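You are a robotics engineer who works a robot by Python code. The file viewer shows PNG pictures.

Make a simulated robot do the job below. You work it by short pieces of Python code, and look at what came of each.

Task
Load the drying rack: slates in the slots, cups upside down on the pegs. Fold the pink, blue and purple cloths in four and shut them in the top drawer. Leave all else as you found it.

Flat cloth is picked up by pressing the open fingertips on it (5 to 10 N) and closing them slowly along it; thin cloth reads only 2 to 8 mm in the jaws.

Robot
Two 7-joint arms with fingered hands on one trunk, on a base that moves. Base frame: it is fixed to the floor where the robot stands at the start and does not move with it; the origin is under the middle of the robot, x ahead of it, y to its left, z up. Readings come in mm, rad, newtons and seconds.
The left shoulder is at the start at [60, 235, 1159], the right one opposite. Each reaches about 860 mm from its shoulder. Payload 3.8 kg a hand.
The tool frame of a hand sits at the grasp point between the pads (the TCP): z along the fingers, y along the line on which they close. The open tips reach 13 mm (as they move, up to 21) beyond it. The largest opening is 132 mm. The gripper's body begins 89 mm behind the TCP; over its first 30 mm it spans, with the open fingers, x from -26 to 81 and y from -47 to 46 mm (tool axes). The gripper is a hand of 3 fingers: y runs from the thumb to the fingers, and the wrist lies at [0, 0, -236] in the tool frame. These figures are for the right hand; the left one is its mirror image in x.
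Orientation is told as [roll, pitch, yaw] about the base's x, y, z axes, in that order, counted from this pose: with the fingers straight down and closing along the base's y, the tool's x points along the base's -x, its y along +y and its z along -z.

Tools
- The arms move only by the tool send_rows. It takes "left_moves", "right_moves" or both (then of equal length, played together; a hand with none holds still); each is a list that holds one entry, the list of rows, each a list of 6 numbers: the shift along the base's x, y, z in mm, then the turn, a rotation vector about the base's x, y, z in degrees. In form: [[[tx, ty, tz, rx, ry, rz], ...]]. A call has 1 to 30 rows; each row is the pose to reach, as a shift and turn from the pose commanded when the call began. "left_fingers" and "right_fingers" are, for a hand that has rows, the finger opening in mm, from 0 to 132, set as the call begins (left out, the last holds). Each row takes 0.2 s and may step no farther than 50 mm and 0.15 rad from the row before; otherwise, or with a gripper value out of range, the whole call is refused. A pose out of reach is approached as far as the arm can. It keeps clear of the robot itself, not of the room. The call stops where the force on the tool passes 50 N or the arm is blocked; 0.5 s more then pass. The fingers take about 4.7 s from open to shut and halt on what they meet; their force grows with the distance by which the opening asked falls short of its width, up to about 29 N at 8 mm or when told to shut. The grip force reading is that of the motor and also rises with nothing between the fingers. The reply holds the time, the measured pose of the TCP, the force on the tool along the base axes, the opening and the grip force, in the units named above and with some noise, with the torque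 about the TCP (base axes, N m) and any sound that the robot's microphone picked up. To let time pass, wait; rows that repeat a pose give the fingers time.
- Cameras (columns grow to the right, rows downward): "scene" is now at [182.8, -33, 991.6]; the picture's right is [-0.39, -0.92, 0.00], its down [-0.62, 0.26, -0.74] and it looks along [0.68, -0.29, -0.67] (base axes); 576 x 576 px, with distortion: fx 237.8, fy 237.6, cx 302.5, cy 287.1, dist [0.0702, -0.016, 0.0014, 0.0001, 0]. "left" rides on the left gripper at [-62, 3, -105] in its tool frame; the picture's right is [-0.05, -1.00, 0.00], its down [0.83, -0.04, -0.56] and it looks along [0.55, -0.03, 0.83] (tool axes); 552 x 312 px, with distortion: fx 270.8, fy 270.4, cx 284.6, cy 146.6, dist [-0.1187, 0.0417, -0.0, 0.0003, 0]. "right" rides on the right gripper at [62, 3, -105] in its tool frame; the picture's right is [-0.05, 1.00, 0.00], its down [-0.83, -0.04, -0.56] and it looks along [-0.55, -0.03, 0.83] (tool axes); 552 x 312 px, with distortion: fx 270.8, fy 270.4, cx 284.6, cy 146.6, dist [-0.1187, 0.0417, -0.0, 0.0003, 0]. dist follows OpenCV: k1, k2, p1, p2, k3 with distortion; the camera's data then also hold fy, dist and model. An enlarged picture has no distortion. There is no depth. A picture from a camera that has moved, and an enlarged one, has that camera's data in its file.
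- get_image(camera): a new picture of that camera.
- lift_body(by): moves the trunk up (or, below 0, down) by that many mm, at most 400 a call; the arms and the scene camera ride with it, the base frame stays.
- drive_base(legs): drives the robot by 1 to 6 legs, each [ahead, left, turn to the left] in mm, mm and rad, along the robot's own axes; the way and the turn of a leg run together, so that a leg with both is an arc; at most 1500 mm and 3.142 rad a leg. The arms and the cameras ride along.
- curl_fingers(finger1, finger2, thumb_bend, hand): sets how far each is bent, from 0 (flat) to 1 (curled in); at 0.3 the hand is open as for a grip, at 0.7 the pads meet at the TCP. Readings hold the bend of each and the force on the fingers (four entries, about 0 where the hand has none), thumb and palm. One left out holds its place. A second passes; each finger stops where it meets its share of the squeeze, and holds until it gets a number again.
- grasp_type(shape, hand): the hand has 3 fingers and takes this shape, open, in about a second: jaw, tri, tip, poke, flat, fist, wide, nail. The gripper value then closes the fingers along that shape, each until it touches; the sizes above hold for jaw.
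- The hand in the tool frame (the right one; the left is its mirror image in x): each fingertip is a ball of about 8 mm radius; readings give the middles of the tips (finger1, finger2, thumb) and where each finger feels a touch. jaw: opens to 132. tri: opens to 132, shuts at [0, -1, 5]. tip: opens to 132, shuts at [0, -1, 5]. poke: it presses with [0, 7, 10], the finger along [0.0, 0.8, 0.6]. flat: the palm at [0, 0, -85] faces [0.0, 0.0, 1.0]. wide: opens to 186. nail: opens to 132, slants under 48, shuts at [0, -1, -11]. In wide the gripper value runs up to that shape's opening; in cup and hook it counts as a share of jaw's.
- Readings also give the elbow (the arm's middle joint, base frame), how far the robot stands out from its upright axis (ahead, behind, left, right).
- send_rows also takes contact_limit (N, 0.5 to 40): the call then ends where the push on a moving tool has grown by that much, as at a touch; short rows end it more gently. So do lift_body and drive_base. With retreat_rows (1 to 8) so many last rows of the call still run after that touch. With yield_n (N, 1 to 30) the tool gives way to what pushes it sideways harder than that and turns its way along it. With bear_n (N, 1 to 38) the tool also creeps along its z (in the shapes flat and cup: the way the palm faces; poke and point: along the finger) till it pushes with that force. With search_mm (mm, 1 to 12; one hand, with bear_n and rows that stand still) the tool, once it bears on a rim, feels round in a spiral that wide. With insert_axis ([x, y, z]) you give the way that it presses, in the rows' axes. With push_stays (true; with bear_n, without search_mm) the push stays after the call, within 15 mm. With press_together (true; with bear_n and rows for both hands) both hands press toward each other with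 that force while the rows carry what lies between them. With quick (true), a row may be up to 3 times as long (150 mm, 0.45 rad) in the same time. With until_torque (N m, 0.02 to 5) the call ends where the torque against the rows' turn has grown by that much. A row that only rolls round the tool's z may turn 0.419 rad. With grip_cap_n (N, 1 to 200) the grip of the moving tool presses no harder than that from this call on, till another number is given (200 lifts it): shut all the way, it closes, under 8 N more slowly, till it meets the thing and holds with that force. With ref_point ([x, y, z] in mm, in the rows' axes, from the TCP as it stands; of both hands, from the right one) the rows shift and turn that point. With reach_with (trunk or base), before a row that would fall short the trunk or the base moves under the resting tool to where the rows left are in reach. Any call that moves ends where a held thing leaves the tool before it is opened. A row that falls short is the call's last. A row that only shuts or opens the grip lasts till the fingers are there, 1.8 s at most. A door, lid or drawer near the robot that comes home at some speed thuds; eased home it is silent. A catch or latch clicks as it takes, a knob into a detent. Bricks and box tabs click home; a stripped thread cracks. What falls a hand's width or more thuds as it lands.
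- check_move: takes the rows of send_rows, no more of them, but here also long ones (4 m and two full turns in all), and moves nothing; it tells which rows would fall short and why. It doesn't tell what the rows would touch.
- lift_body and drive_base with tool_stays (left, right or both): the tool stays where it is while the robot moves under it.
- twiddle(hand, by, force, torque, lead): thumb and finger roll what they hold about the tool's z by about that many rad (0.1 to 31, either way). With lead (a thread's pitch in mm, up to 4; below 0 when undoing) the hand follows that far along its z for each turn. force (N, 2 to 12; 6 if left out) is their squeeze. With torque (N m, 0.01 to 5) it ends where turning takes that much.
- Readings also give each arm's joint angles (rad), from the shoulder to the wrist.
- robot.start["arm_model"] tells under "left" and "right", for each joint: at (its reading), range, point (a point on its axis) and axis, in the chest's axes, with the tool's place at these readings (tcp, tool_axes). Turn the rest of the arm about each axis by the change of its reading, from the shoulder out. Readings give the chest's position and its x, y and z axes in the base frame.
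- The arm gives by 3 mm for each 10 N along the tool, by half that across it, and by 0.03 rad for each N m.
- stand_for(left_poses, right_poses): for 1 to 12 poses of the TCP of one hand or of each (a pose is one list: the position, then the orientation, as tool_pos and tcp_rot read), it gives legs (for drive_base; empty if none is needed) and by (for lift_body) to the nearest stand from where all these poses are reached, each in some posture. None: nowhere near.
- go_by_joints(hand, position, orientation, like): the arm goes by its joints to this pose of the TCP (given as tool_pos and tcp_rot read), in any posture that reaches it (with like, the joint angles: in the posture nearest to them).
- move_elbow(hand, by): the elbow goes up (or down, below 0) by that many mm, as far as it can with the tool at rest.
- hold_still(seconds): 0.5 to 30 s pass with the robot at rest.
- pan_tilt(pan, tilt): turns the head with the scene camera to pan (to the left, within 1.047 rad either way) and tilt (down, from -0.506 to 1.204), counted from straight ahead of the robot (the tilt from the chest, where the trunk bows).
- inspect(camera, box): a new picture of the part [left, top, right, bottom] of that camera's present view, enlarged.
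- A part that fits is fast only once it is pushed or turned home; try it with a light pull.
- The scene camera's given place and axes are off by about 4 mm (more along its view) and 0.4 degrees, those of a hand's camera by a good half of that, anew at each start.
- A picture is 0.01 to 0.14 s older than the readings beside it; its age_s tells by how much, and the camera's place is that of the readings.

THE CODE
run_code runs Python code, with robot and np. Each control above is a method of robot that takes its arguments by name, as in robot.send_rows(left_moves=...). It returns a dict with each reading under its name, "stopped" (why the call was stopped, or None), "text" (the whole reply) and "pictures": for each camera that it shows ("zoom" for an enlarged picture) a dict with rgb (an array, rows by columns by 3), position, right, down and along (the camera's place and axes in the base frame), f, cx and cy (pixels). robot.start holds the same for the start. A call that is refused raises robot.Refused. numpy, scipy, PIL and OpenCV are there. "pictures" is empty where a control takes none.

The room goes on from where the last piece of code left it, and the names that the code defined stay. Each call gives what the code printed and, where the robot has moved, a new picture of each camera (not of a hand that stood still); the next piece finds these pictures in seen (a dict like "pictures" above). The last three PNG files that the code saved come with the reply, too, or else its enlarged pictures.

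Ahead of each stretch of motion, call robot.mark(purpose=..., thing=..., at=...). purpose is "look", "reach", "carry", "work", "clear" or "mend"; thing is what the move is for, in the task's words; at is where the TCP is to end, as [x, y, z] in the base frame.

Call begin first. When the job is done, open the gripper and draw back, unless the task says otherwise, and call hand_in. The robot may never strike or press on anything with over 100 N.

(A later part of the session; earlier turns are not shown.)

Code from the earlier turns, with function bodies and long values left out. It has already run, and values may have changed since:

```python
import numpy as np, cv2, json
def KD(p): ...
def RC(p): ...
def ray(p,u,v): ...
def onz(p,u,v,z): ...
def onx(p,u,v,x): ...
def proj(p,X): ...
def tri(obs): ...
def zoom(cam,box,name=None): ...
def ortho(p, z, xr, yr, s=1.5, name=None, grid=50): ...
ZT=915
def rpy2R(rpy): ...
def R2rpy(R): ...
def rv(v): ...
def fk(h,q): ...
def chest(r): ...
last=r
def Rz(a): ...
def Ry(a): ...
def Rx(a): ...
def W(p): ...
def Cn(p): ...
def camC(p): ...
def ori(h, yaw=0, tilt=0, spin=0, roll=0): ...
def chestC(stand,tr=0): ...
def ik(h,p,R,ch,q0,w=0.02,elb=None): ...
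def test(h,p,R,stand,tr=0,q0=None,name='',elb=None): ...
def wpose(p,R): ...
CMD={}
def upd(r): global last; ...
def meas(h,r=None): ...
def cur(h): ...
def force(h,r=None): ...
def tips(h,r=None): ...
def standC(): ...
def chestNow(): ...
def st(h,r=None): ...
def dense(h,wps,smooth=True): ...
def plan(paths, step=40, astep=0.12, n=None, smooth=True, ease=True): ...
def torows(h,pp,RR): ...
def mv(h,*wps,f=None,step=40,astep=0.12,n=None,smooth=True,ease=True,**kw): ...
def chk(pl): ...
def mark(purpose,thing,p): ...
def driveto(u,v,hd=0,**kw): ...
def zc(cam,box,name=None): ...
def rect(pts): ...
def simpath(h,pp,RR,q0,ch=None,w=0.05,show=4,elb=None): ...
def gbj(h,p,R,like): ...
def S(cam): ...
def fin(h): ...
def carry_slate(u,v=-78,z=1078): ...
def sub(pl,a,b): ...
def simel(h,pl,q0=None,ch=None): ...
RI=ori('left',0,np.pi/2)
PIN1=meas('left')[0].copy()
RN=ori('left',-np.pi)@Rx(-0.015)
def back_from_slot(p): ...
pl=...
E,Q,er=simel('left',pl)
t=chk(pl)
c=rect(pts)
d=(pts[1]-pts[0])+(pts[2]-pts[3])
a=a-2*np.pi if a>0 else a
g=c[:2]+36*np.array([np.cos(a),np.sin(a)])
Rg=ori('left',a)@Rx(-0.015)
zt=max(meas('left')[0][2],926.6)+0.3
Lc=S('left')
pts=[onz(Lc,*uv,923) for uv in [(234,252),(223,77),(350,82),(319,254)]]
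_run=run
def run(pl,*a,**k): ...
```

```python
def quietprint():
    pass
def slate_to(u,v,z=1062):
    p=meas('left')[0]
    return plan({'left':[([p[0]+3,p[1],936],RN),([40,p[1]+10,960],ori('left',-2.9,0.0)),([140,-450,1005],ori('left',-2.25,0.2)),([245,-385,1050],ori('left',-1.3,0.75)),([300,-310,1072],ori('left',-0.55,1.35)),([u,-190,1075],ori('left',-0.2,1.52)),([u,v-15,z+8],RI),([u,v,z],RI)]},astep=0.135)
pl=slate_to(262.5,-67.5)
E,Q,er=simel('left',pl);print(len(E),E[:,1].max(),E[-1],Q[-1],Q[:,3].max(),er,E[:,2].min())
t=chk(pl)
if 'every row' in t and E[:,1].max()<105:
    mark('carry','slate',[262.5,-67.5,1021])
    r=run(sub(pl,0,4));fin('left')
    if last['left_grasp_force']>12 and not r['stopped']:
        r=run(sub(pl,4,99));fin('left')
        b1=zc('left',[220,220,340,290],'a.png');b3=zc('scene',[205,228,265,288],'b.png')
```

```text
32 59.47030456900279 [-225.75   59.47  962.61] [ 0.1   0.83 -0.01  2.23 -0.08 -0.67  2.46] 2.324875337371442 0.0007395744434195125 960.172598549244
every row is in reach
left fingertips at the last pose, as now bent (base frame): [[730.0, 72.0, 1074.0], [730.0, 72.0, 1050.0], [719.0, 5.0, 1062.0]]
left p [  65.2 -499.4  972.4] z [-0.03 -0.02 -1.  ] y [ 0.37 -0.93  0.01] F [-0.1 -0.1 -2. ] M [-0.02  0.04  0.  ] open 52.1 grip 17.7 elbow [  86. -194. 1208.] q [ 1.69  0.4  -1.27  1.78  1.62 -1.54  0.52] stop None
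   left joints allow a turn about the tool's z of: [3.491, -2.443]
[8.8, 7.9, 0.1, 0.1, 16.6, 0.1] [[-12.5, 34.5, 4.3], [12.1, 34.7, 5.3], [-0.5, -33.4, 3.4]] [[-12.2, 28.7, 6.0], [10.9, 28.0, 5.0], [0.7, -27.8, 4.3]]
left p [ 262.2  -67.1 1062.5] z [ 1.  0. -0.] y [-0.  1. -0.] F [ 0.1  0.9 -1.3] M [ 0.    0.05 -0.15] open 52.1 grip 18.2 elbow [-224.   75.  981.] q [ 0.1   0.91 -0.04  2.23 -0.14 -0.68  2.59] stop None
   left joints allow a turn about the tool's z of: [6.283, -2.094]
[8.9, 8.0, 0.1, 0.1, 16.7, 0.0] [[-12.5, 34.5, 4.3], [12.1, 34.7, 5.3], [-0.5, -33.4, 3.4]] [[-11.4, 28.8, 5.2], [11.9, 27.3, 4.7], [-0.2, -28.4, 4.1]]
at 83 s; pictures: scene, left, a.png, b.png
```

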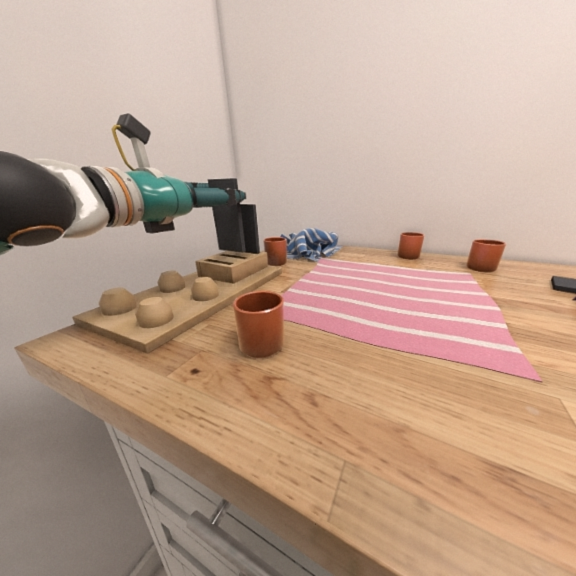

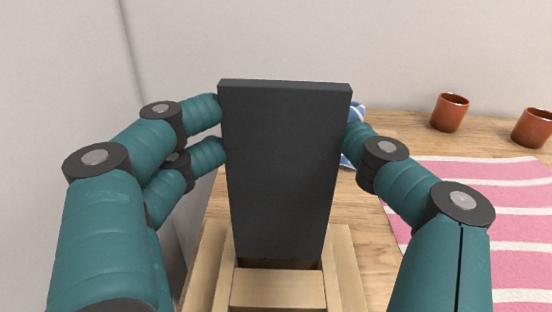

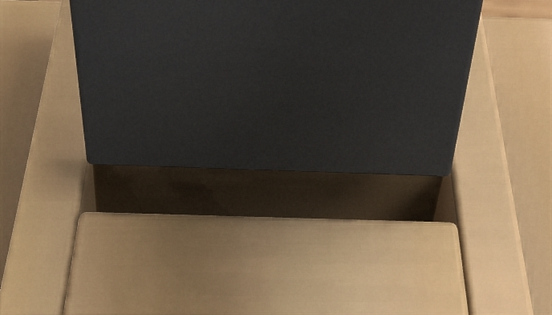

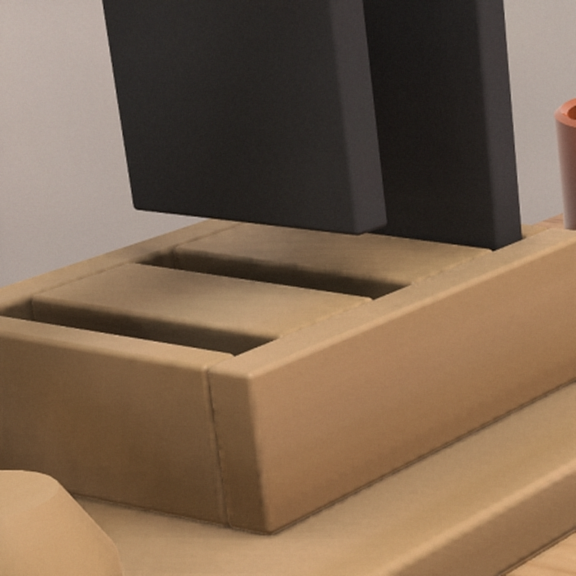

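```python
def insert(px,zend=1017):
    A=[tri([(b1,*a),(b3,*b)])[0] for a,b in px]
    print(np.array(A));d=(A[2]+A[3])/2-(A[0]+A[1])/2+[1.8,0,0];print(d)
    if abs(d[0])>5 or abs(d[1])>5: print('too far off');return
    p=cur('left')[0]+[d[0],d[1],0]
    r=mv('left',(p+[0,0,d[2]+4],RI),n=2,quiet=True)
    r=mv('left',([p[0],p[1],zend],RI),n=8,ease=False,contact_limit=5);fin('left')
insert([((87,162),(134,208)),((450,176),(357,234)),((78,212),(135,262)),((457,223),(374,299))])
```

```text
[[ 265.    -42.33  966.66]
 [ 264.39  -98.55  967.29]
 [ 263.93  -40.94  955.59]
 [ 264.09 -101.27  955.09]]
[  1.11  -0.66 -11.64]
   left joints allow a turn about the tool's z of: [6.283, -2.094]
left p [ 263.1  -68.5 1021.2] z [ 1. -0.  0.] y [0. 1. 0.] F [-0.1  1.1 -0.9] M [ 0.02  0.02 -0.18] open 52.1 grip 17.9 elbow [-238.   53.  954.] q [ 0.05  0.8  -0.08  2.16 -0.26 -0.57  2.58] stop stopped in row 8 (left hand): the force on the tool changed by as much as was asked; the commanded pose now lies on the row's line, as far along as the tool got
   left joints allow a turn about the tool's z of: [6.283, -2.094] | stopped in row 8 (left hand): the force on the tool changed by as much as was asked; the commanded pose now lies on the row's line, as far along as the tool got
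[9.0, 8.1, 0.0, 0.0, 17.0, 0.0] [[-12.5, 34.5, 4.3], [12.1, 34.7, 5.3], [-0.5, -33.4, 3.4]] [[-11.4, 28.6, 5.1], [11.6, 27.5, 4.9], [0.2, -27.5, 4.2]]
at 86 s; pictures: scene, left
```

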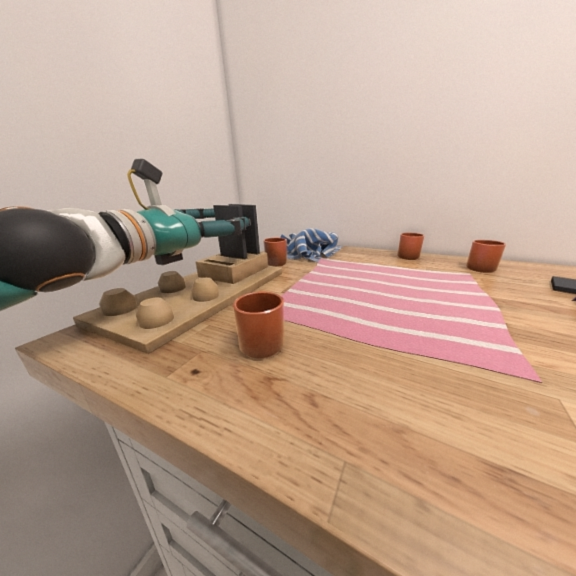

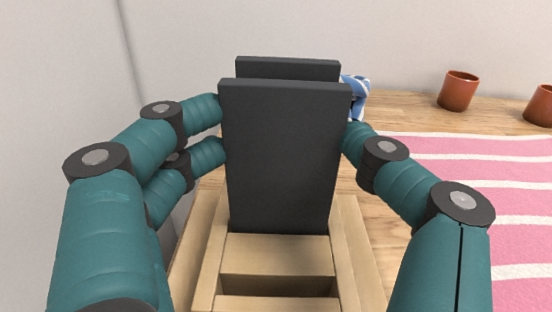

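```python
PIN2=meas('left')[0].copy()
mark('clear','slate',PIN2+[-30,0,55])
r=mv('left',(None,None),n=1,hold=2,f=76,quiet=True)
p=PIN2
pl=plan({'left':[(p+[-28,0,25],RI),(p+[-20,-40,70],RI),([295,-300,1080],ori('left',-0.55,1.35)),([260,-420,1070],ori('left',-1.35,0.7)),([225,-480,1065],ori('left',-2.4,0.15)),([220,-520,1060],ori('left',-3.3))]},astep=0.135,step=45)
E,Q,er=simel('left',pl);print(len(E),E[:,1].max(),E[-1],Q[-1],er,E[:,2].min(),Q[:,3].max())
t=chk(pl)
if 'every row' in t and E[:,1].max()<100:
    r=run(sub(pl,0,4),quiet=True)
    mark('reach','slate',[466,-622,927])
    r=run(sub(pl,4,99))
    b1=zc('left',[120,120,440,312],'a.png')
```

```text
left joints allow a turn about the tool's z of: [6.283, -2.094]
34 73.80325313695948 [  74.06 -264.1  1244.87] [ 1.84  0.22 -1.13  0.99  1.6  -1.74 -0.58] 0.000619718421019943 962.1211381956252 2.378476210493773
left hand would fall short: row 29, 30 (row 29: the arm would meet the robot's body; short by 2.0 mm and 2.548 rad; another posture of the arm reaches the last pose; with reach_with the robot looks for a place from which the rows are in reach)
left fingertips at the last pose, as now bent (base frame): [[588.0, -442.0, 1054.0], [611.0, -449.0, 1054.0], [627.0, -358.0, 1055.0]]
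at 88 s; pictures: scene, left
```

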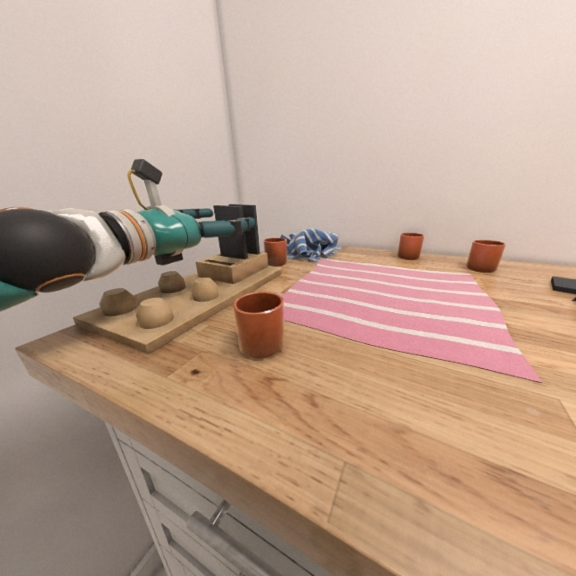

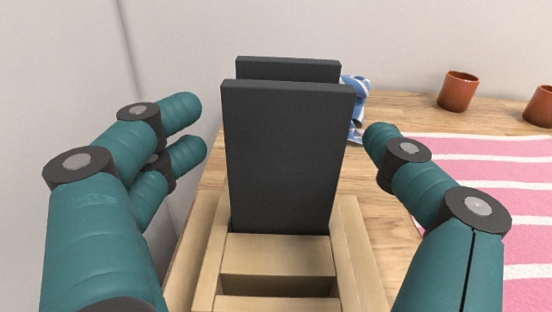

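```python
pl=plan({'left':[(p+[-28,0,25],RI),(p+[-20,-40,70],RI),([295,-300,1080],ori('left',-0.55,1.35)),([260,-420,1070],ori('left',-1.35,0.7)),([230,-480,1065],ori('left',-2.4,0.15)),([225,-520,1060],ori('left',-3.1))]},astep=0.135,step=45)
t=chk(pl)
if 'every row' in t:
    r=run(sub(pl,0,4),quiet=True)
    mark('reach','slate',[466,-622,927])
    r=run(sub(pl,4,99))
    b1=zc('left',[120,120,440,312],'a.png')
```

```text
every row is in reach
left fingertips at the last pose, as now bent (base frame): [[602.0, -447.0, 1054.0], [625.0, -449.0, 1054.0], [623.0, -357.0, 1055.0]]
   left joints allow a turn about the tool's z of: [6.283, -1.92]
left p [ 225.2 -519.5 1060.1] z [ 0.01 -0.   -1.  ] y [ 0.05 -1.    0.  ] F [-0.2  0.2  0. ] M [-0.03 -0.03  0.  ] open 74.9 grip 0.1 elbow [  73. -265. 1251.] q [ 1.86  0.23 -1.17  0.96  1.63 -1.72 -0.39] stop None
   left joints allow a turn about the tool's z of: [2.618, -3.316]
at 96 s; pictures: scene, left, a.png
```

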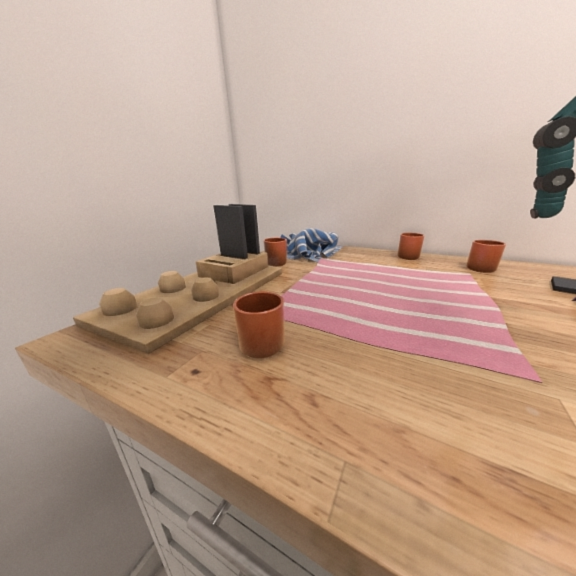

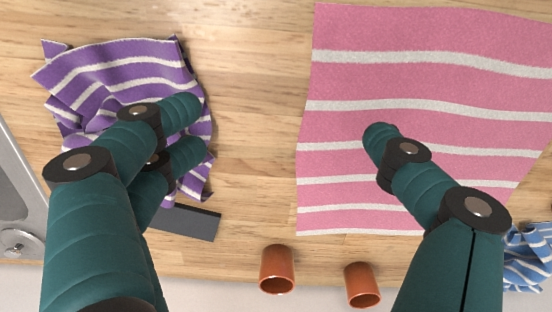

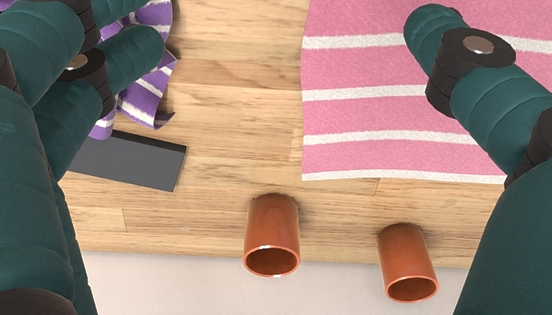

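```python
Lc=S('left');ortho(Lc,ZT,(120,660),(-850,-150),1.4,'a.png')
print('S3',[onz(b1,*uv,923) for uv in [(186,153),(173,192),(110,137),(68,171)]])
print('cupC',onz(b1,271,262,973),onz(b1,243,260,973),onz(b1,299,263,973),onz(b1,274,193,ZT))
print('cupB',onz(b1,412,288,973),onz(b1,385,288,973),onz(b1,438,287,973),onz(b1,398,222,ZT))
r=driveto(-225,-590,-0.65,tool_stays='left');st('left')
```

```text
S3 [array([ 447.97, -582.25,  923.  ]), array([ 503.39, -595.98,  923.  ]), array([ 434.8 , -644.89,  923.  ]), array([ 483.02, -688.13,  923.  ])]
cupC [ 522.3  -501.01  973.  ] [ 521.65 -525.45  973.  ] [ 521.31 -476.53  973.  ] [ 505.89 -501.18  915.  ]
cupB [ 553.61 -366.47  973.  ] [ 556.33 -391.46  973.  ] [ 549.17 -343.01  973.  ] [ 539.96 -369.98  915.  ]
stand [-226.36 -582.23   -0.65] None [380.0, 280.0, 610.0, 560.0]
left p [ 224.1 -521.5 1058.8] z [ 0. -0. -1.] y [ 0.04 -1.    0.  ] F [-0.1  0.2  0.2] M [-0.02 -0.04  0.  ] open 74.9 grip 0.0 elbow [ 186. -224. 1279.] q [ 1.37  1.71 -0.98  2.24  1.9  -1.59  0.01] stop None
at 102 s; pictures: scene, right, a.png
```

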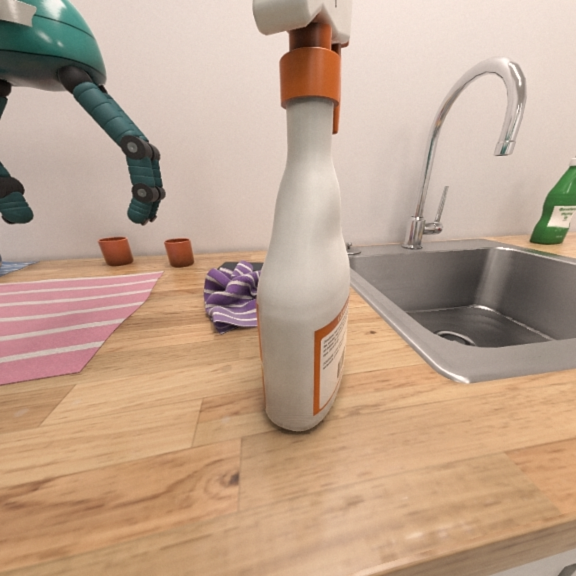

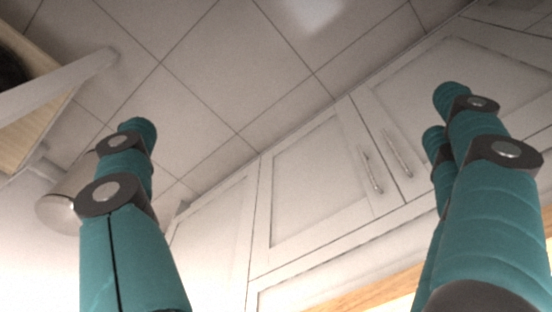

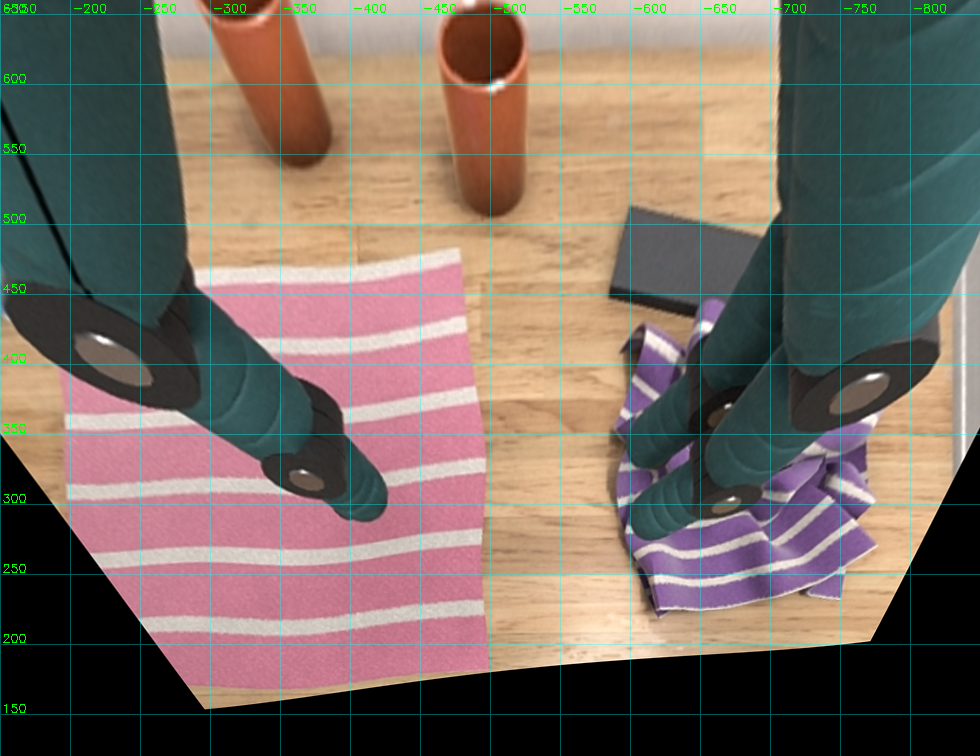

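```python
a=1.35-2*np.pi
pl=plan({'left':[([400,-585,1030],ori('left',-4.4)),([470.5,-611.5,972],ori('left',a)@Rx(-0.015))]},astep=0.135)
E,Q,er=simel('left',pl);print(len(E),E[-1],Q[-1],er)
t=chk(pl)
if 'every row' in t: r=run(pl,{'left':72})
```

```text
16 [ 257.93 -405.59 1197.66] [ 1.41  1.05 -1.12  0.97  1.56 -1.62 -2.5 ] 0.000636375011254368
every row is in reach
left fingertips at the last pose, as now bent (base frame): [[808.0, -502.0, 970.0], [799.0, -524.0, 970.0], [890.0, -546.0, 970.0]]
left p [ 470.7 -611.4  974.8] z [-0.01  0.   -1.  ] y [-0.98  0.22  0.01] F [0.1 0.2 0.1] M [-0.03  0.01  0.  ] open 71.3 grip 0.1 elbow [ 258. -405. 1195.] q [ 1.4   1.05 -1.08  0.97  1.53 -1.64 -2.5 ] stop None
   left joints allow a turn about the tool's z of: [0.349, -5.411]
at 106 s; pictures: scene, left
```

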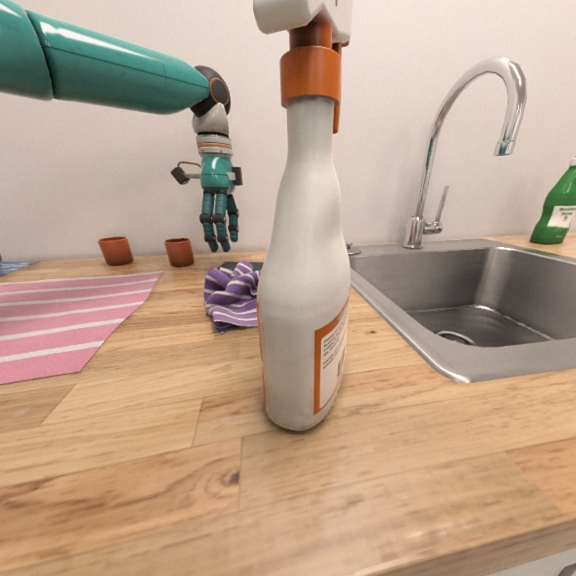

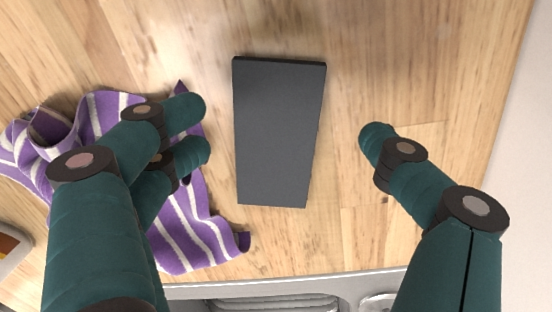

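```python
Lc=S('left')
pts=[onz(Lc,*uv,923) for uv in [(237,203),(232,59),(326,64),(305,208)]]
c=rect(pts);d=(pts[1]-pts[0])+(pts[2]-pts[3]);a=np.arctan2(d[1],d[0])-2*np.pi
g=c[:2]+36*np.array([np.cos(a),np.sin(a)]);Rg=ori('left',a)@Rx(-0.015);print(g,a)
r=mv('left',([*g,936],Rg),n=3,quiet=True)
r=mv('left',([*g,923],Rg),n=4,ease=False,contact_limit=3)
zt=meas('left')[0][2]
r=mv('left',(None,None),n=1,hold=3,f=40,grip_cap_n=7)
fin('left');print(tips('left'))
```

```text
c [ 455.95 -651.41  923.  ] edges [117.4  54.8 119.5  56.1] dir01 1.336
[ 464.34 -616.4 ] -4.947675640336371
   left joints allow a turn about the tool's z of: [0.524, -5.411]
left p [ 464.4 -616.3  928. ] z [-0.01  0.   -1.  ] y [-0.97  0.23  0.01] F [-0.2  0.3  0.1] M [-0.03 -0.05  0.  ] open 71.6 grip 0.0 elbow [ 257. -404. 1172.] q [ 1.32  1.02 -1.08  1.    1.5  -1.56 -2.48] stop stopped in row 4 (left hand): the force on the tool changed by as much as was asked; the commanded pose now lies on the row's line, as far along as the tool got
   left joints allow a turn about the tool's z of: [0.524, -5.411] | stopped in row 4 (left hand): the force on the tool changed by as much as was asked; the commanded pose now lies on the row's line, as far along as the tool got
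left p [ 464.3 -616.9  932.4] z [-0.01  0.   -1.  ] y [-0.97  0.23  0.01] F [-0.4  0.5  6.2] M [-0.03 -0.02  0.  ] open 44.2 grip 7.2 elbow [ 257. -404. 1174.] q [ 1.32  1.02 -1.07  1.    1.51 -1.57 -2.48] stop None
   left joints allow a turn about the tool's z of: [0.524, -5.411]
[2.3, 1.9, 0.0, 0.0, 3.5, 0.0] [[-11.9, 29.4, 5.4], [12.6, 29.9, 5.0], [-0.1, -29.2, 4.2]] [[-10.9, 29.5, 12.3], [12.0, 29.2, 11.4], [1.3, -27.8, 11.2]]
[[ 438.33 -598.52  927.24]
 [ 432.22 -622.25  927.69]
 [ 492.66 -623.46  927.94]]
at 110 s; pictures: scene, left
```

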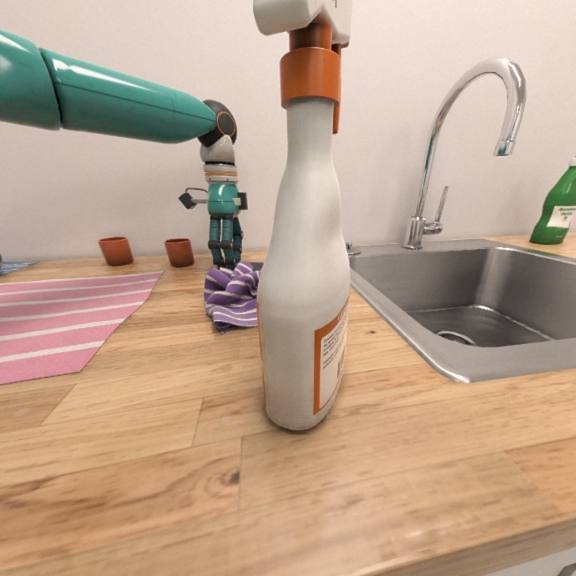

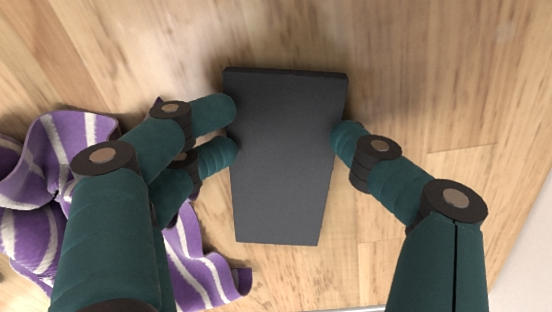

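```python
mark('mend','slate',[*g,927])
CMD['left']=(np.array([*g,928.5]),Rg)
r=mv('left',(None,None),n=1,hold=3,f=64)
r=mv('left',(None,None),n=1,hold=3,bear_n=4)
r=mv('left',(None,None),n=1,hold=2,f=40,bear_n=4,grip_cap_n=5)
fin('left');print(tips('left'))
```

```text
left p [ 464.4 -617.2  939.7] z [-0.01  0.   -1.  ] y [-0.97  0.23  0.01] F [-0.1  0.1  0.1] M [-0.01 -0.02 -0.01] open 63.7 grip 0.0 elbow [ 258. -404. 1177.] q [ 1.33  1.03 -1.07  1.    1.51 -1.58 -2.48] stop None
   left joints allow a turn about the tool's z of: [0.524, -5.411]
left p [ 464.6 -616.9  932.1] z [-0.01  0.   -1.  ] y [-0.97  0.23  0.01] F [-0.1  0.4  0.2] M [-0.07 -0.02  0.  ] open 63.7 grip 0.0 elbow [ 257. -404. 1173.] q [ 1.32  1.02 -1.07  1.    1.5  -1.57 -2.48] stop None
   left joints allow a turn about the tool's z of: [0.524, -5.411]
left p [ 463.9 -616.7  933.3] z [-0.01  0.   -1.  ] y [-0.97  0.23  0.01] F [-1.4  0.9  4.7] M [-0.03  0.02  0.  ] open 40.3 grip 1.4 elbow [ 257. -404. 1174.] q [ 1.32  1.02 -1.07  1.    1.5  -1.57 -2.48] stop None
   left joints allow a turn about the tool's z of: [0.524, -5.411]
[2.0, 1.0, 0.0, 0.0, 2.1, 0.0] [[-12.6, 28.2, 5.3], [10.9, 27.2, 4.6], [-0.6, -27.1, 2.8]] [[-10.9, 28.3, 13.2], [12.5, 28.0, 12.9], [0.0, -27.3, 12.5]]
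[[ 439.29 -598.    928.26]
 [ 434.92 -621.11  928.99]
 [ 490.43 -622.29  930.23]]
at 116 s; pictures: scene, left
```

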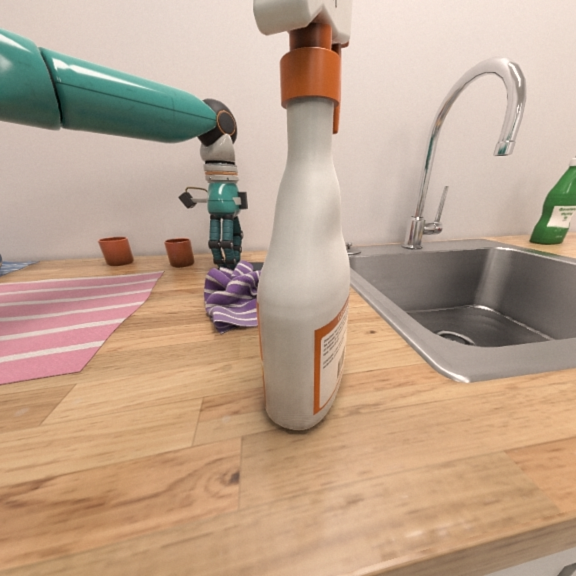

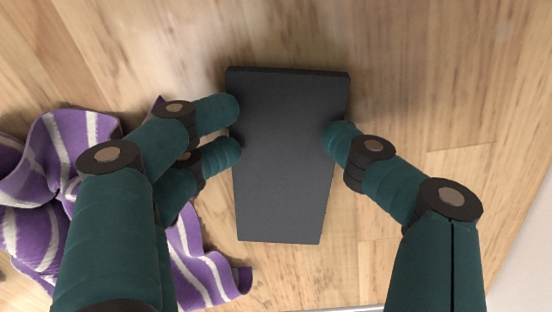

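```python
CMD.clear()
r=mv('left',([*g,938],Rg),n=1,hold=3,f=68)
CMD.clear()
r=mv('left',([*g,921],Rg),n=5,ease=False,contact_limit=6)
fin('left')
```

```text
left p [ 464.8 -616.5  932.4] z [-0.02  0.   -1.  ] y [-0.97  0.24  0.02] F [-0.2  0.2  0. ] M [-0.03 -0.03  0.  ] open 67.3 grip 0.0 elbow [ 257. -407. 1173.] q [ 1.32  1.01 -1.07  0.98  1.5  -1.58 -2.5 ] stop None
   left joints allow a turn about the tool's z of: [0.349, -5.411]
left p [ 465.2 -616.6  928. ] z [-0.01  0.   -1.  ] y [-0.97  0.24  0.01] F [-0.3  0.4  0.3] M [-0.06 -0.04  0.01] open 67.3 grip 0.0 elbow [ 257. -406. 1171.] q [ 1.31  1.01 -1.06  0.99  1.5  -1.57 -2.49] stop stopped in row 5 (left hand): the force on the tool changed by as much as was asked; the commanded pose now lies on the row's line, as far along as the tool got
   left joints allow a turn about the tool's z of: [0.524, -5.411] | stopped in row 5 (left hand): the force on the tool changed by as much as was asked; the commanded pose now lies on the row's line, as far along as the tool got
[0.1, 0.0, 0.1, 0.0, 0.1, 0.0] [[-11.6, 42.2, 4.9], [12.6, 41.3, 5.3], [0.0, -42.9, 4.2]] None
at 119 s; pictures: scene, left
```

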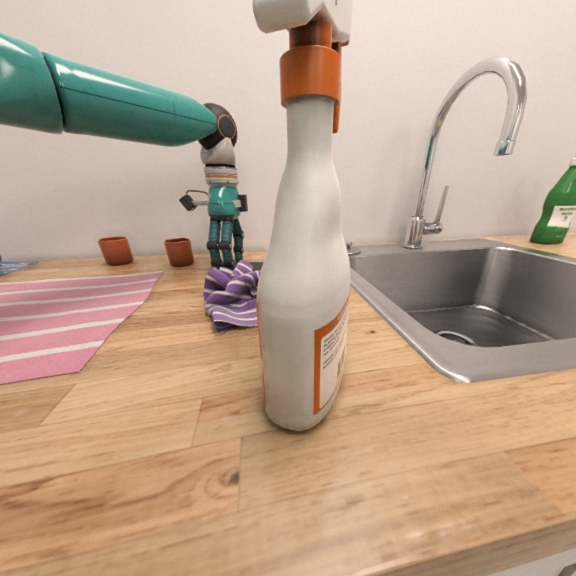

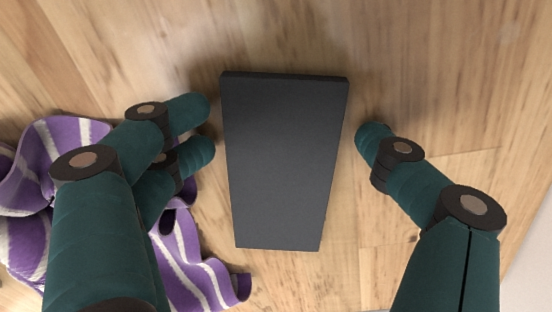

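```python
r=mv('left',(None,None),n=1,hold=5,bear_n=6);fin('left')
r=mv('left',(None,None),n=1,hold=2,f=48,bear_n=6,grip_cap_n=6)
fin('left');print(tips('left'))
```

```text
left p [ 464.9 -616.7  925.8] z [-0. -0. -1.] y [-0.97  0.24  0.  ] F [-0.6  1.1  6.6] M [-0.1  -0.24  0.04] open 66.7 grip 0.1 elbow [ 257. -404. 1169.] q [ 1.31  1.02 -1.06  1.    1.49 -1.56 -2.48] stop None
   left joints allow a turn about the tool's z of: [0.524, -5.411]
[0.0, 1.0, 0.0, 0.1, 5.4, 0.0] [[-11.6, 42.2, 4.9], [12.6, 41.3, 5.3], [0.0, -42.9, 4.2]] [None, [12.6, 42.5, 13.9], [-0.3, -47.3, 12.6]]
left p [ 465.8 -617.5  926.1] z [-0. -0. -1.] y [-0.97  0.24  0.  ] F [ 2.4 -0.7  6.2] M [-0.11 -0.32 -0.01] open 54.1 grip 6.3 elbow [ 257. -403. 1169.] q [ 1.31  1.02 -1.06  1.    1.49 -1.55 -2.49] stop None
   left joints allow a turn about the tool's z of: [0.524, -5.411]
[1.4, 2.2, 0.0, 0.0, 10.0, 0.0] [[-12.2, 31.0, 4.9], [11.2, 32.1, 4.8], [0.2, -39.0, 4.0]] [[-11.0, 24.7, 4.3], [11.8, 25.0, 5.0], [-0.3, -40.5, 9.7]]
[[ 438.53 -598.38  921.14]
 [ 431.93 -620.85  921.36]
 [ 503.62 -626.98  922.1 ]]
at 123 s; pictures: scene, left
```

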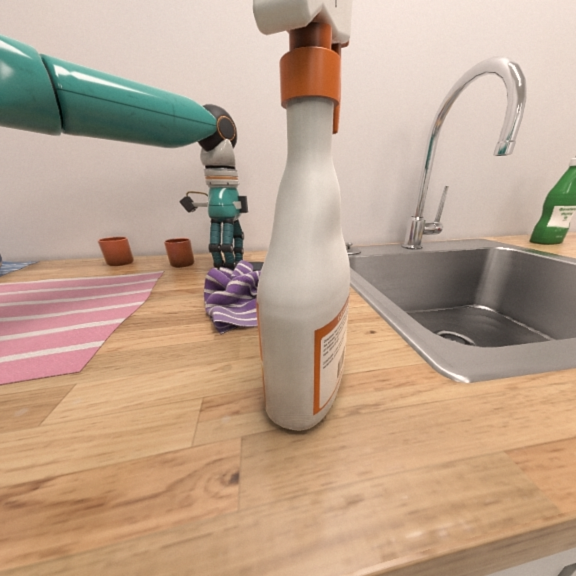

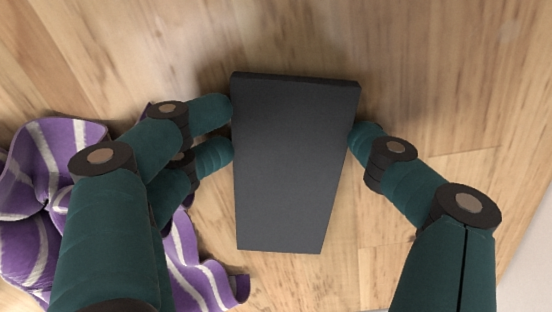

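```python
CMD.clear();z=meas('left')[0][2]
o=lambda y:ori('left',y)@Rx(0.008)
pl=plan({'left':[([462,-587,z],o(-4.85)),([437,-558,z],o(-4.4)),([400,-547,z],o(-3.8)),([355,-546,z],o(-3.3)),([300,-547,z],o(-np.pi)),([205,-548,z],o(-np.pi))]},step=30,astep=0.12)
print(len(pl['left'][0]))
mark('work','slate',[205,-548,z])
r=run(sub(pl,0,14),bear_n=3);fin('left')
```

```text
22
left p [ 378.1 -545.2  926.8] z [ 0.   -0.01 -1.  ] y [-0.36 -0.93  0.01] F [1.6 0.1 4.4] M [ 0.   -0.09 -0.01] open 53.5 grip 5.8 elbow [ 232. -283. 1181.] q [ 1.06  1.36 -0.94  1.64  1.55 -1.5  -0.79] stop None
   left joints allow a turn about the tool's z of: [2.094, -3.665]
[2.1, 5.0, 0.0, 0.0, 7.7, 0.0] [[-12.2, 31.0, 4.9], [11.2, 32.1, 4.8], [0.2, -39.0, 4.0]] [[-11.1, 24.7, 5.0], [13.3, 27.3, 8.2], [1.1, -34.7, 8.8]]
at 126 s; pictures: scene, left
```

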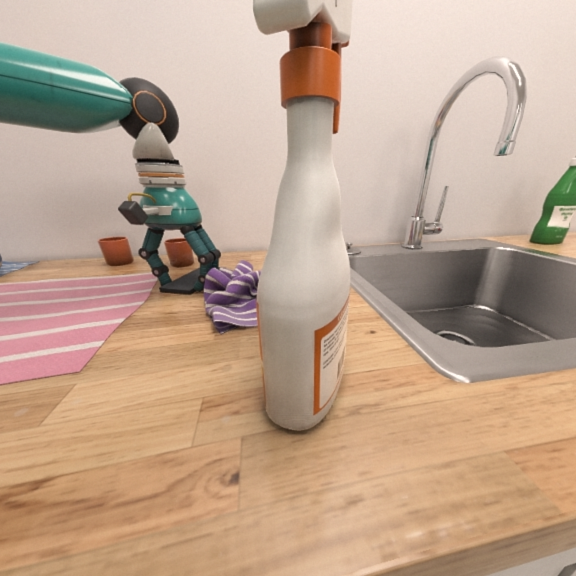

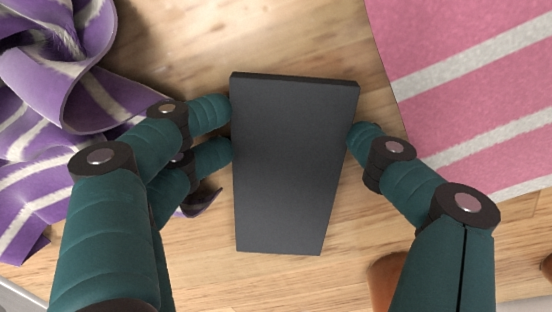

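```python
CMD.clear();z=meas('left')[0][2]
r=mv('left',([345,-551,z],o(-3.25)),([300,-553,z],o(-np.pi)),([205,-553,z],o(-np.pi)),step=30,bear_n=2.5);fin('left')
```

```text
left p [ 204.  -553.6  926.9] z [-0. -0. -1.] y [ 0. -1. -0.] F [ 1.1 -0.   2.5] M [-0.1  -0.01  0.03] open 52.8 grip 6.1 elbow [ 220. -256. 1189.] q [ 0.98  1.45 -0.9   2.29  1.52 -1.49  0.15] stop None
   left joints allow a turn about the tool's z of: [3.142, -2.793]
[4.9, 2.9, 0.0, 0.0, 5.1, 0.0] [[-12.2, 31.0, 4.9], [11.2, 32.1, 4.8], [0.2, -39.0, 4.0]] [[-9.2, 27.4, 8.8], [11.6, 26.2, 6.5], [-0.5, -32.7, 6.2]]
at 128 s; pictures: scene, left
```

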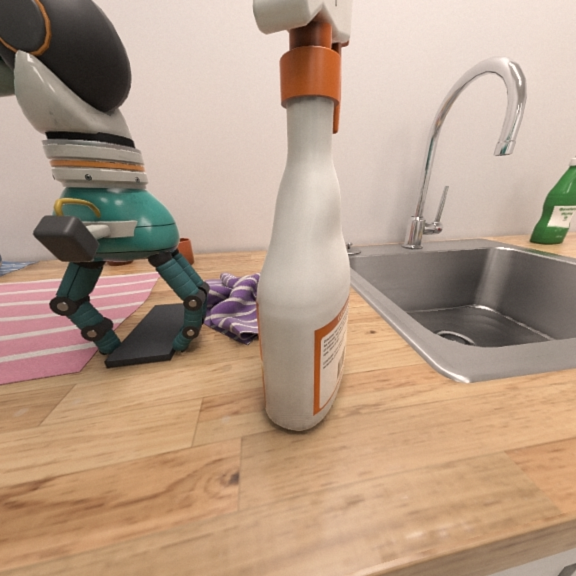

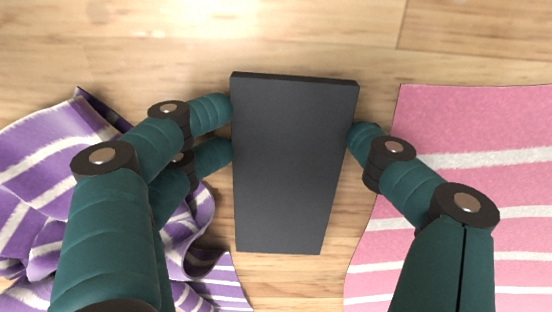

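```python
r=driveto(-255,-430,0,tool_stays='left');st('left');fin('left')
```

```text
stand [-257.49 -432.07    0.  ] None [510.0, 280.0, 310.0, 560.0]
left p [ 203.4 -552.6  927.1] z [-0.    0.01 -1.  ] y [ 0.01 -1.   -0.01] F [-0.4  0.2  0.6] M [ 0.01 -0.04  0.  ] open 52.5 grip 6.4 elbow [  75. -285. 1154.] q [ 1.59  0.11 -1.14  1.05  1.36 -1.63 -0.34] stop None
[2.5, 2.4, 0.0, 0.0, 4.8, 0.1] [[-11.8, 31.5, 5.2], [11.2, 32.1, 4.8], [0.5, -38.4, 4.7]] [[-11.8, 24.4, 6.3], [11.7, 24.6, 5.3], [0.1, -32.0, 7.2]]
at 134 s; pictures: scene, right
```

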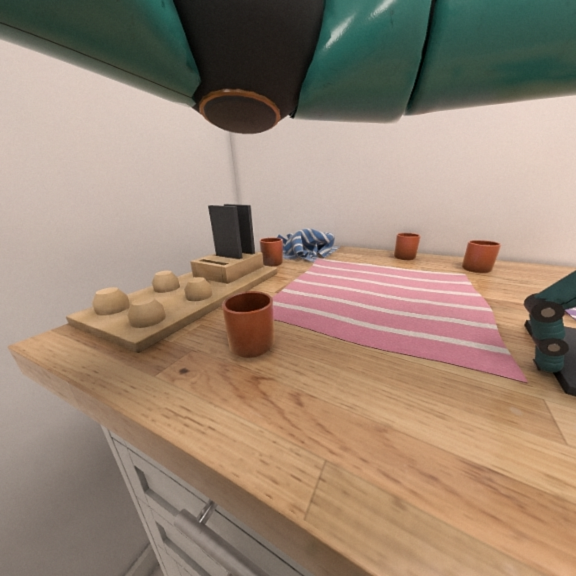

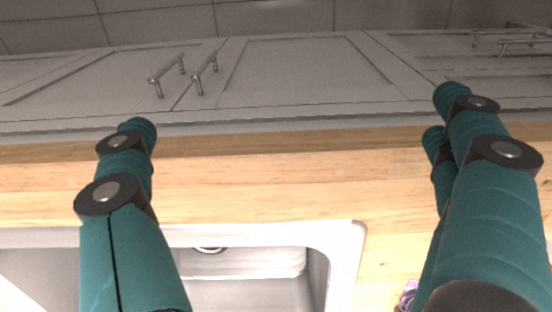

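```python
CMD.clear();z=meas('left')[0][2]-0.5
RN0=ori('left',-np.pi)@Rx(-0.005)
pl=plan({'left':[([120,-548,z],RN0),([-16,-528,z],RN0)]},step=30)
t=chk(pl)
mark('work','slate',[-16,-528,z])
r=run(pl);fin('left')
Lc=camC(robot.get_image(camera='left')['pictures']['left'])
```

```text
every row is in reach
left fingertips at the last pose, as now bent (base frame): [[362.0, -405.0, 925.0], [385.0, -409.0, 926.0], [384.0, -338.0, 926.0]]
left p [  92.4 -545.   929.4] z [ 0.01 -0.   -1.  ] y [ 0. -1.  0.] F [-0.   0.3  0.1] M [-0.05  0.    0.  ] open 47.5 grip 0.0 elbow [  78. -247. 1130.] q [ 1.49  0.2  -1.14  1.59  1.34 -1.71  0.06] stop stopped in row 5 (left hand): the held thing left the tool; the commanded pose is now the measured one
   left joints allow a turn about the tool's z of: [2.967, -2.967] | stopped in row 5 (left hand): the held thing left the tool; the commanded pose is now the measured one
[0.0, 0.0, 0.0, 0.0, 0.1, 0.0] [[-12.2, 31.0, 5.3], [11.2, 32.1, 4.8], [-0.1, -32.6, 4.3]] None
at 135 s; pictures: scene, left
```

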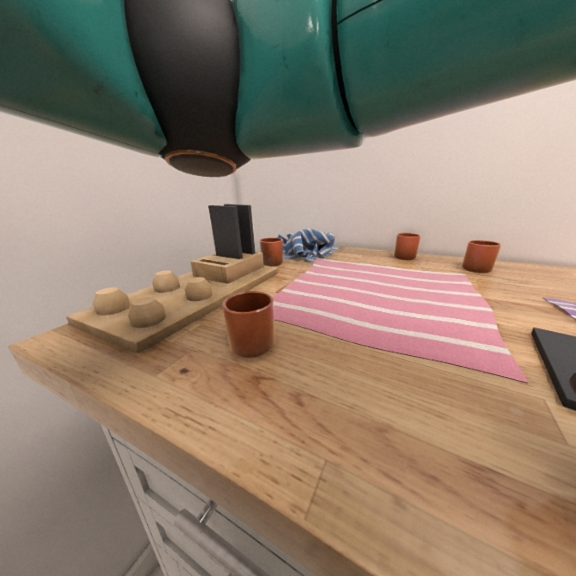

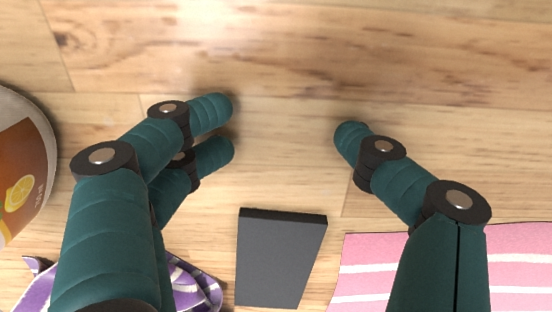

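```python
Lc=S('left')
pts=[onz(Lc,*uv,923) for uv in [(235,306),(239,217),(327,224),(297,309)]]
c=rect(pts);d=(pts[1]-pts[0])+(pts[2]-pts[3]);a=np.arctan2(d[1],d[0]);a=a-2*np.pi if a>0 else a
e=(pts[1]+pts[2])[:2]/2;g=e-23*np.array([np.cos(a),np.sin(a)]);Rg=ori('left',a)@Rx(-0.005);print(g,a)
mark('mend','slate',[*g,926]);CMD.clear()
r=mv('left',([g[0]-35,g[1],940],Rg),([*g,938],Rg),([*g,929],Rg),f=68,n=6,quiet=True)
r=mv('left',(None,None),n=1,hold=4,bear_n=5)
r=mv('left',(None,None),n=1,hold=2,f=46,bear_n=4,grip_cap_n=7);fin('left')
if last['left_grasp_force']>4 and last['left_opening']>50:
    z=meas('left')[0][2];mark('work','slate',[-16,-528,z])
    r=mv('left',([5,-530,z],RN0),step=30,bear_n=2.5);fin('left')
```

```text
c [ 219.41 -546.69  923.  ] edges [121.   54.6 119.1  55.5] dir01 3.065
[ 182.5  -543.86] -3.2180450251226116
   left joints allow a turn about the tool's z of: [2.618, -3.491]
left p [ 182.6 -544.6  926.2] z [ 0.01 -0.01 -1.  ] y [-0.07 -1.    0.01] F [-0.3  1.6  6.1] M [-0.24 -0.02 -0.01] open 66.7 grip 0.1 elbow [  78. -262. 1143.] q [ 1.54  0.17 -1.13  1.22  1.34 -1.65 -0.33] stop None
   left joints allow a turn about the tool's z of: [2.618, -3.491]
left p [ 182.8 -544.9  926.1] z [ 0.   -0.01 -1.  ] y [-0.07 -1.    0.01] F [-0.3 -1.1  4.7] M [-0.19  0.   -0.01] open 53.5 grip 7.1 elbow [  78. -263. 1143.] q [ 1.54  0.17 -1.13  1.22  1.34 -1.65 -0.34] stop None
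   left joints allow a turn about the tool's z of: [2.618, -3.491]
[5.5, 4.4, 0.0, 0.1, 5.5, 0.0] [[-12.4, 34.8, 4.9], [11.9, 34.5, 4.9], [0.2, -34.9, 4.1]] [[-11.2, 32.0, 9.3], [12.6, 30.7, 8.9], [-0.4, -28.2, 4.7]]
left p [   5.1 -528.9  926.4] z [ 0. -0. -1.] y [-0. -1.  0.] F [ 1.1 -0.3  3. ] M [-0.07 -0.05  0.03] open 53.1 grip 7.0 elbow [  73. -243. 1106.] q [ 1.42  0.19 -1.16  1.9   1.32 -1.79  0.34] stop None
   left joints allow a turn about the tool's z of: [3.316, -2.618]
[3.4, 5.8, 0.1, 0.0, 6.2, 0.0] [[-12.4, 34.8, 4.9], [11.9, 34.5, 4.9], [0.2, -34.9, 4.1]] [[-12.5, 28.1, 5.5], [10.6, 31.5, 8.7], [0.8, -28.9, 5.9]]
at 142 s; pictures: scene, left
```

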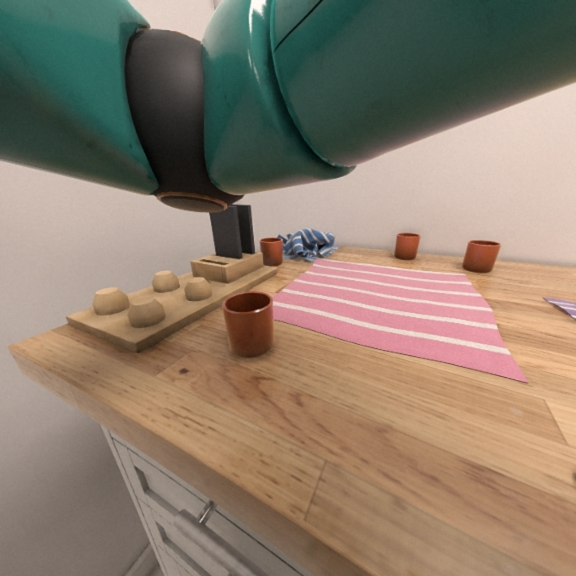

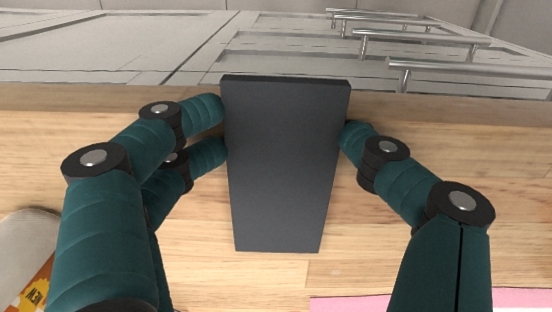

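```python
Lc=S('left')
ed=[onz(Lc,*uv,ZT) for uv in [(20,110),(100,113),(420,126),(540,131)]];print(np.array(ed))
CMD.clear();p=meas('left')[0];ue=(ed[1][0]+ed[2][0])/2
r=mv('left',([ue-19.5,p[1],p[2]+1.2],RN0),n=3)
r=mv('left',(None,None),n=1,hold=1,f=62,quiet=True)
CMD.clear()
r=mv('left',([ue-19.5,p[1],922.6],RN),n=2,ease=False)
r=mv('left',(None,None),n=1,hold=3,f=40,grip_cap_n=18)
fin('left');print(tips('left'))
```

```text
[[   5.26 -665.21  915.  ]
 [   5.2  -621.81  915.  ]
 [   4.12 -460.83  915.  ]
 [   2.79 -392.48  915.  ]]
left p [ -14.8 -529.2  927.3] z [-0.   -0.01 -1.  ] y [-0.   -1.    0.01] F [-0.3 -0.  -0.9] M [ 0.03 -0.04  0.  ] open 53.1 grip 7.0 elbow [  79. -246. 1127.] q [ 1.49  0.21 -1.22  1.94  1.38 -1.7   0.42] stop None
   left joints allow a turn about the tool's z of: [3.316, -2.618]
   left joints allow a turn about the tool's z of: [3.316, -2.618]
left p [ -14.9 -529.4  925.5] z [ 0.   -0.02 -1.  ] y [-0.   -1.    0.02] F [-0.1 -0.2  8.1] M [-0.3  -0.18  0.01] open 61.1 grip 0.0 elbow [  78. -243. 1125.] q [ 1.48  0.22 -1.22  1.96  1.37 -1.7   0.42] stop None
   left joints allow a turn about the tool's z of: [3.316, -2.618]
left p [ -14.8 -530.9  925.3] z [ 0.   -0.03 -1.  ] y [-0.   -1.    0.03] F [ 0.1 -3.   7.2] M [-0.35 -0.15 -0.03] open 52.1 grip 18.1 elbow [  78. -243. 1125.] q [ 1.48  0.22 -1.22  1.96  1.36 -1.69  0.42] stop None
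   left joints allow a turn about the tool's z of: [3.316, -2.618]
[9.3, 14.3, 0.0, 0.0, 15.6, 0.0] [[-12.4, 35.1, 5.1], [11.8, 35.4, 2.8], [0.3, -32.8, 4.1]] [[-12.5, 30.2, 5.3], [14.1, 33.1, 10.3], [-0.3, -27.4, 3.7]]
[[ -27.27 -566.08  921.05]
 [  -3.08 -566.38  923.48]
 [ -14.39 -498.21  920.35]]
at 147 s; pictures: scene, left
```

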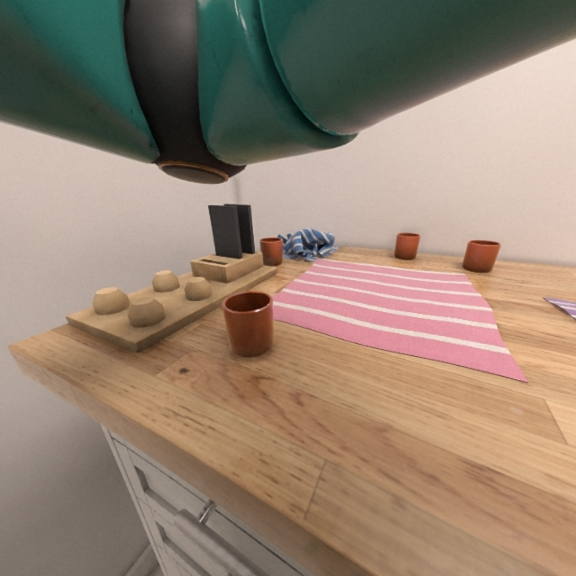

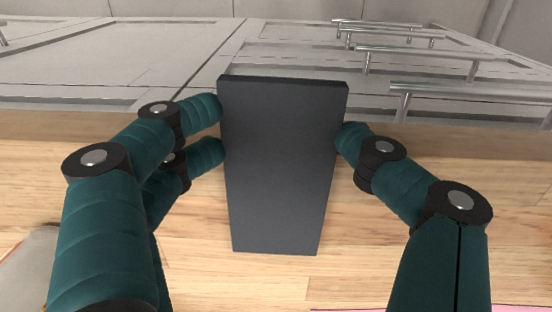

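```python
CMD['left']=(np.array([ue-19.5,p[1],922.6]),RN)
mark('mend','slate',[ue-25,p[1],923])
r=mv('left',([ue-25,p[1],924.5],RN),n=2)
r=mv('left',([ue-25,p[1],922.8],RN),n=1,hold=2,f=62)
r=mv('left',(None,None),n=1,hold=3,f=40,grip_cap_n=18)
fin('left');print(tips('left'))
```

```text
left p [ -19.3 -528.7  925. ] z [ 0.   -0.02 -1.  ] y [-0.   -1.    0.02] F [0.9 0.  2. ] M [-0.09 -0.07  0.04] open 52.1 grip 17.9 elbow [  78. -245. 1125.] q [ 1.48  0.21 -1.23  1.96  1.37 -1.7   0.43] stop None
   left joints allow a turn about the tool's z of: [3.316, -2.618]
left p [ -21.3 -528.3  922.6] z [-0.   -0.01 -1.  ] y [-0.   -1.    0.01] F [-0.   0.3  0.3] M [-0.04 -0.02  0.  ] open 61.1 grip 0.0 elbow [  78. -245. 1123.] q [ 1.48  0.2  -1.23  1.96  1.37 -1.7   0.44] stop None
   left joints allow a turn about the tool's z of: [3.316, -2.618]
left p [ -21.2 -528.4  922.4] z [-0.   -0.01 -1.  ] y [-0.   -1.    0.01] F [-0.2  0.4  0.3] M [-0.06 -0.01  0.01] open 52.1 grip 17.9 elbow [  78. -245. 1123.] q [ 1.48  0.21 -1.23  1.96  1.37 -1.7   0.44] stop None
   left joints allow a turn about the tool's z of: [3.316, -2.618]
[8.6, 8.4, 0.0, 0.0, 17.2, 0.0] [[-11.1, 33.8, 5.2], [12.2, 33.7, 5.5], [-0.1, -33.6, 4.6]] [[-12.6, 29.0, 5.1], [12.5, 29.2, 5.0], [-0.2, -29.0, 4.1]]
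[[ -32.39 -562.25  917.61]
 [  -9.09 -562.19  917.3 ]
 [ -21.28 -494.87  917.4 ]]
at 151 s; pictures: scene, left
```

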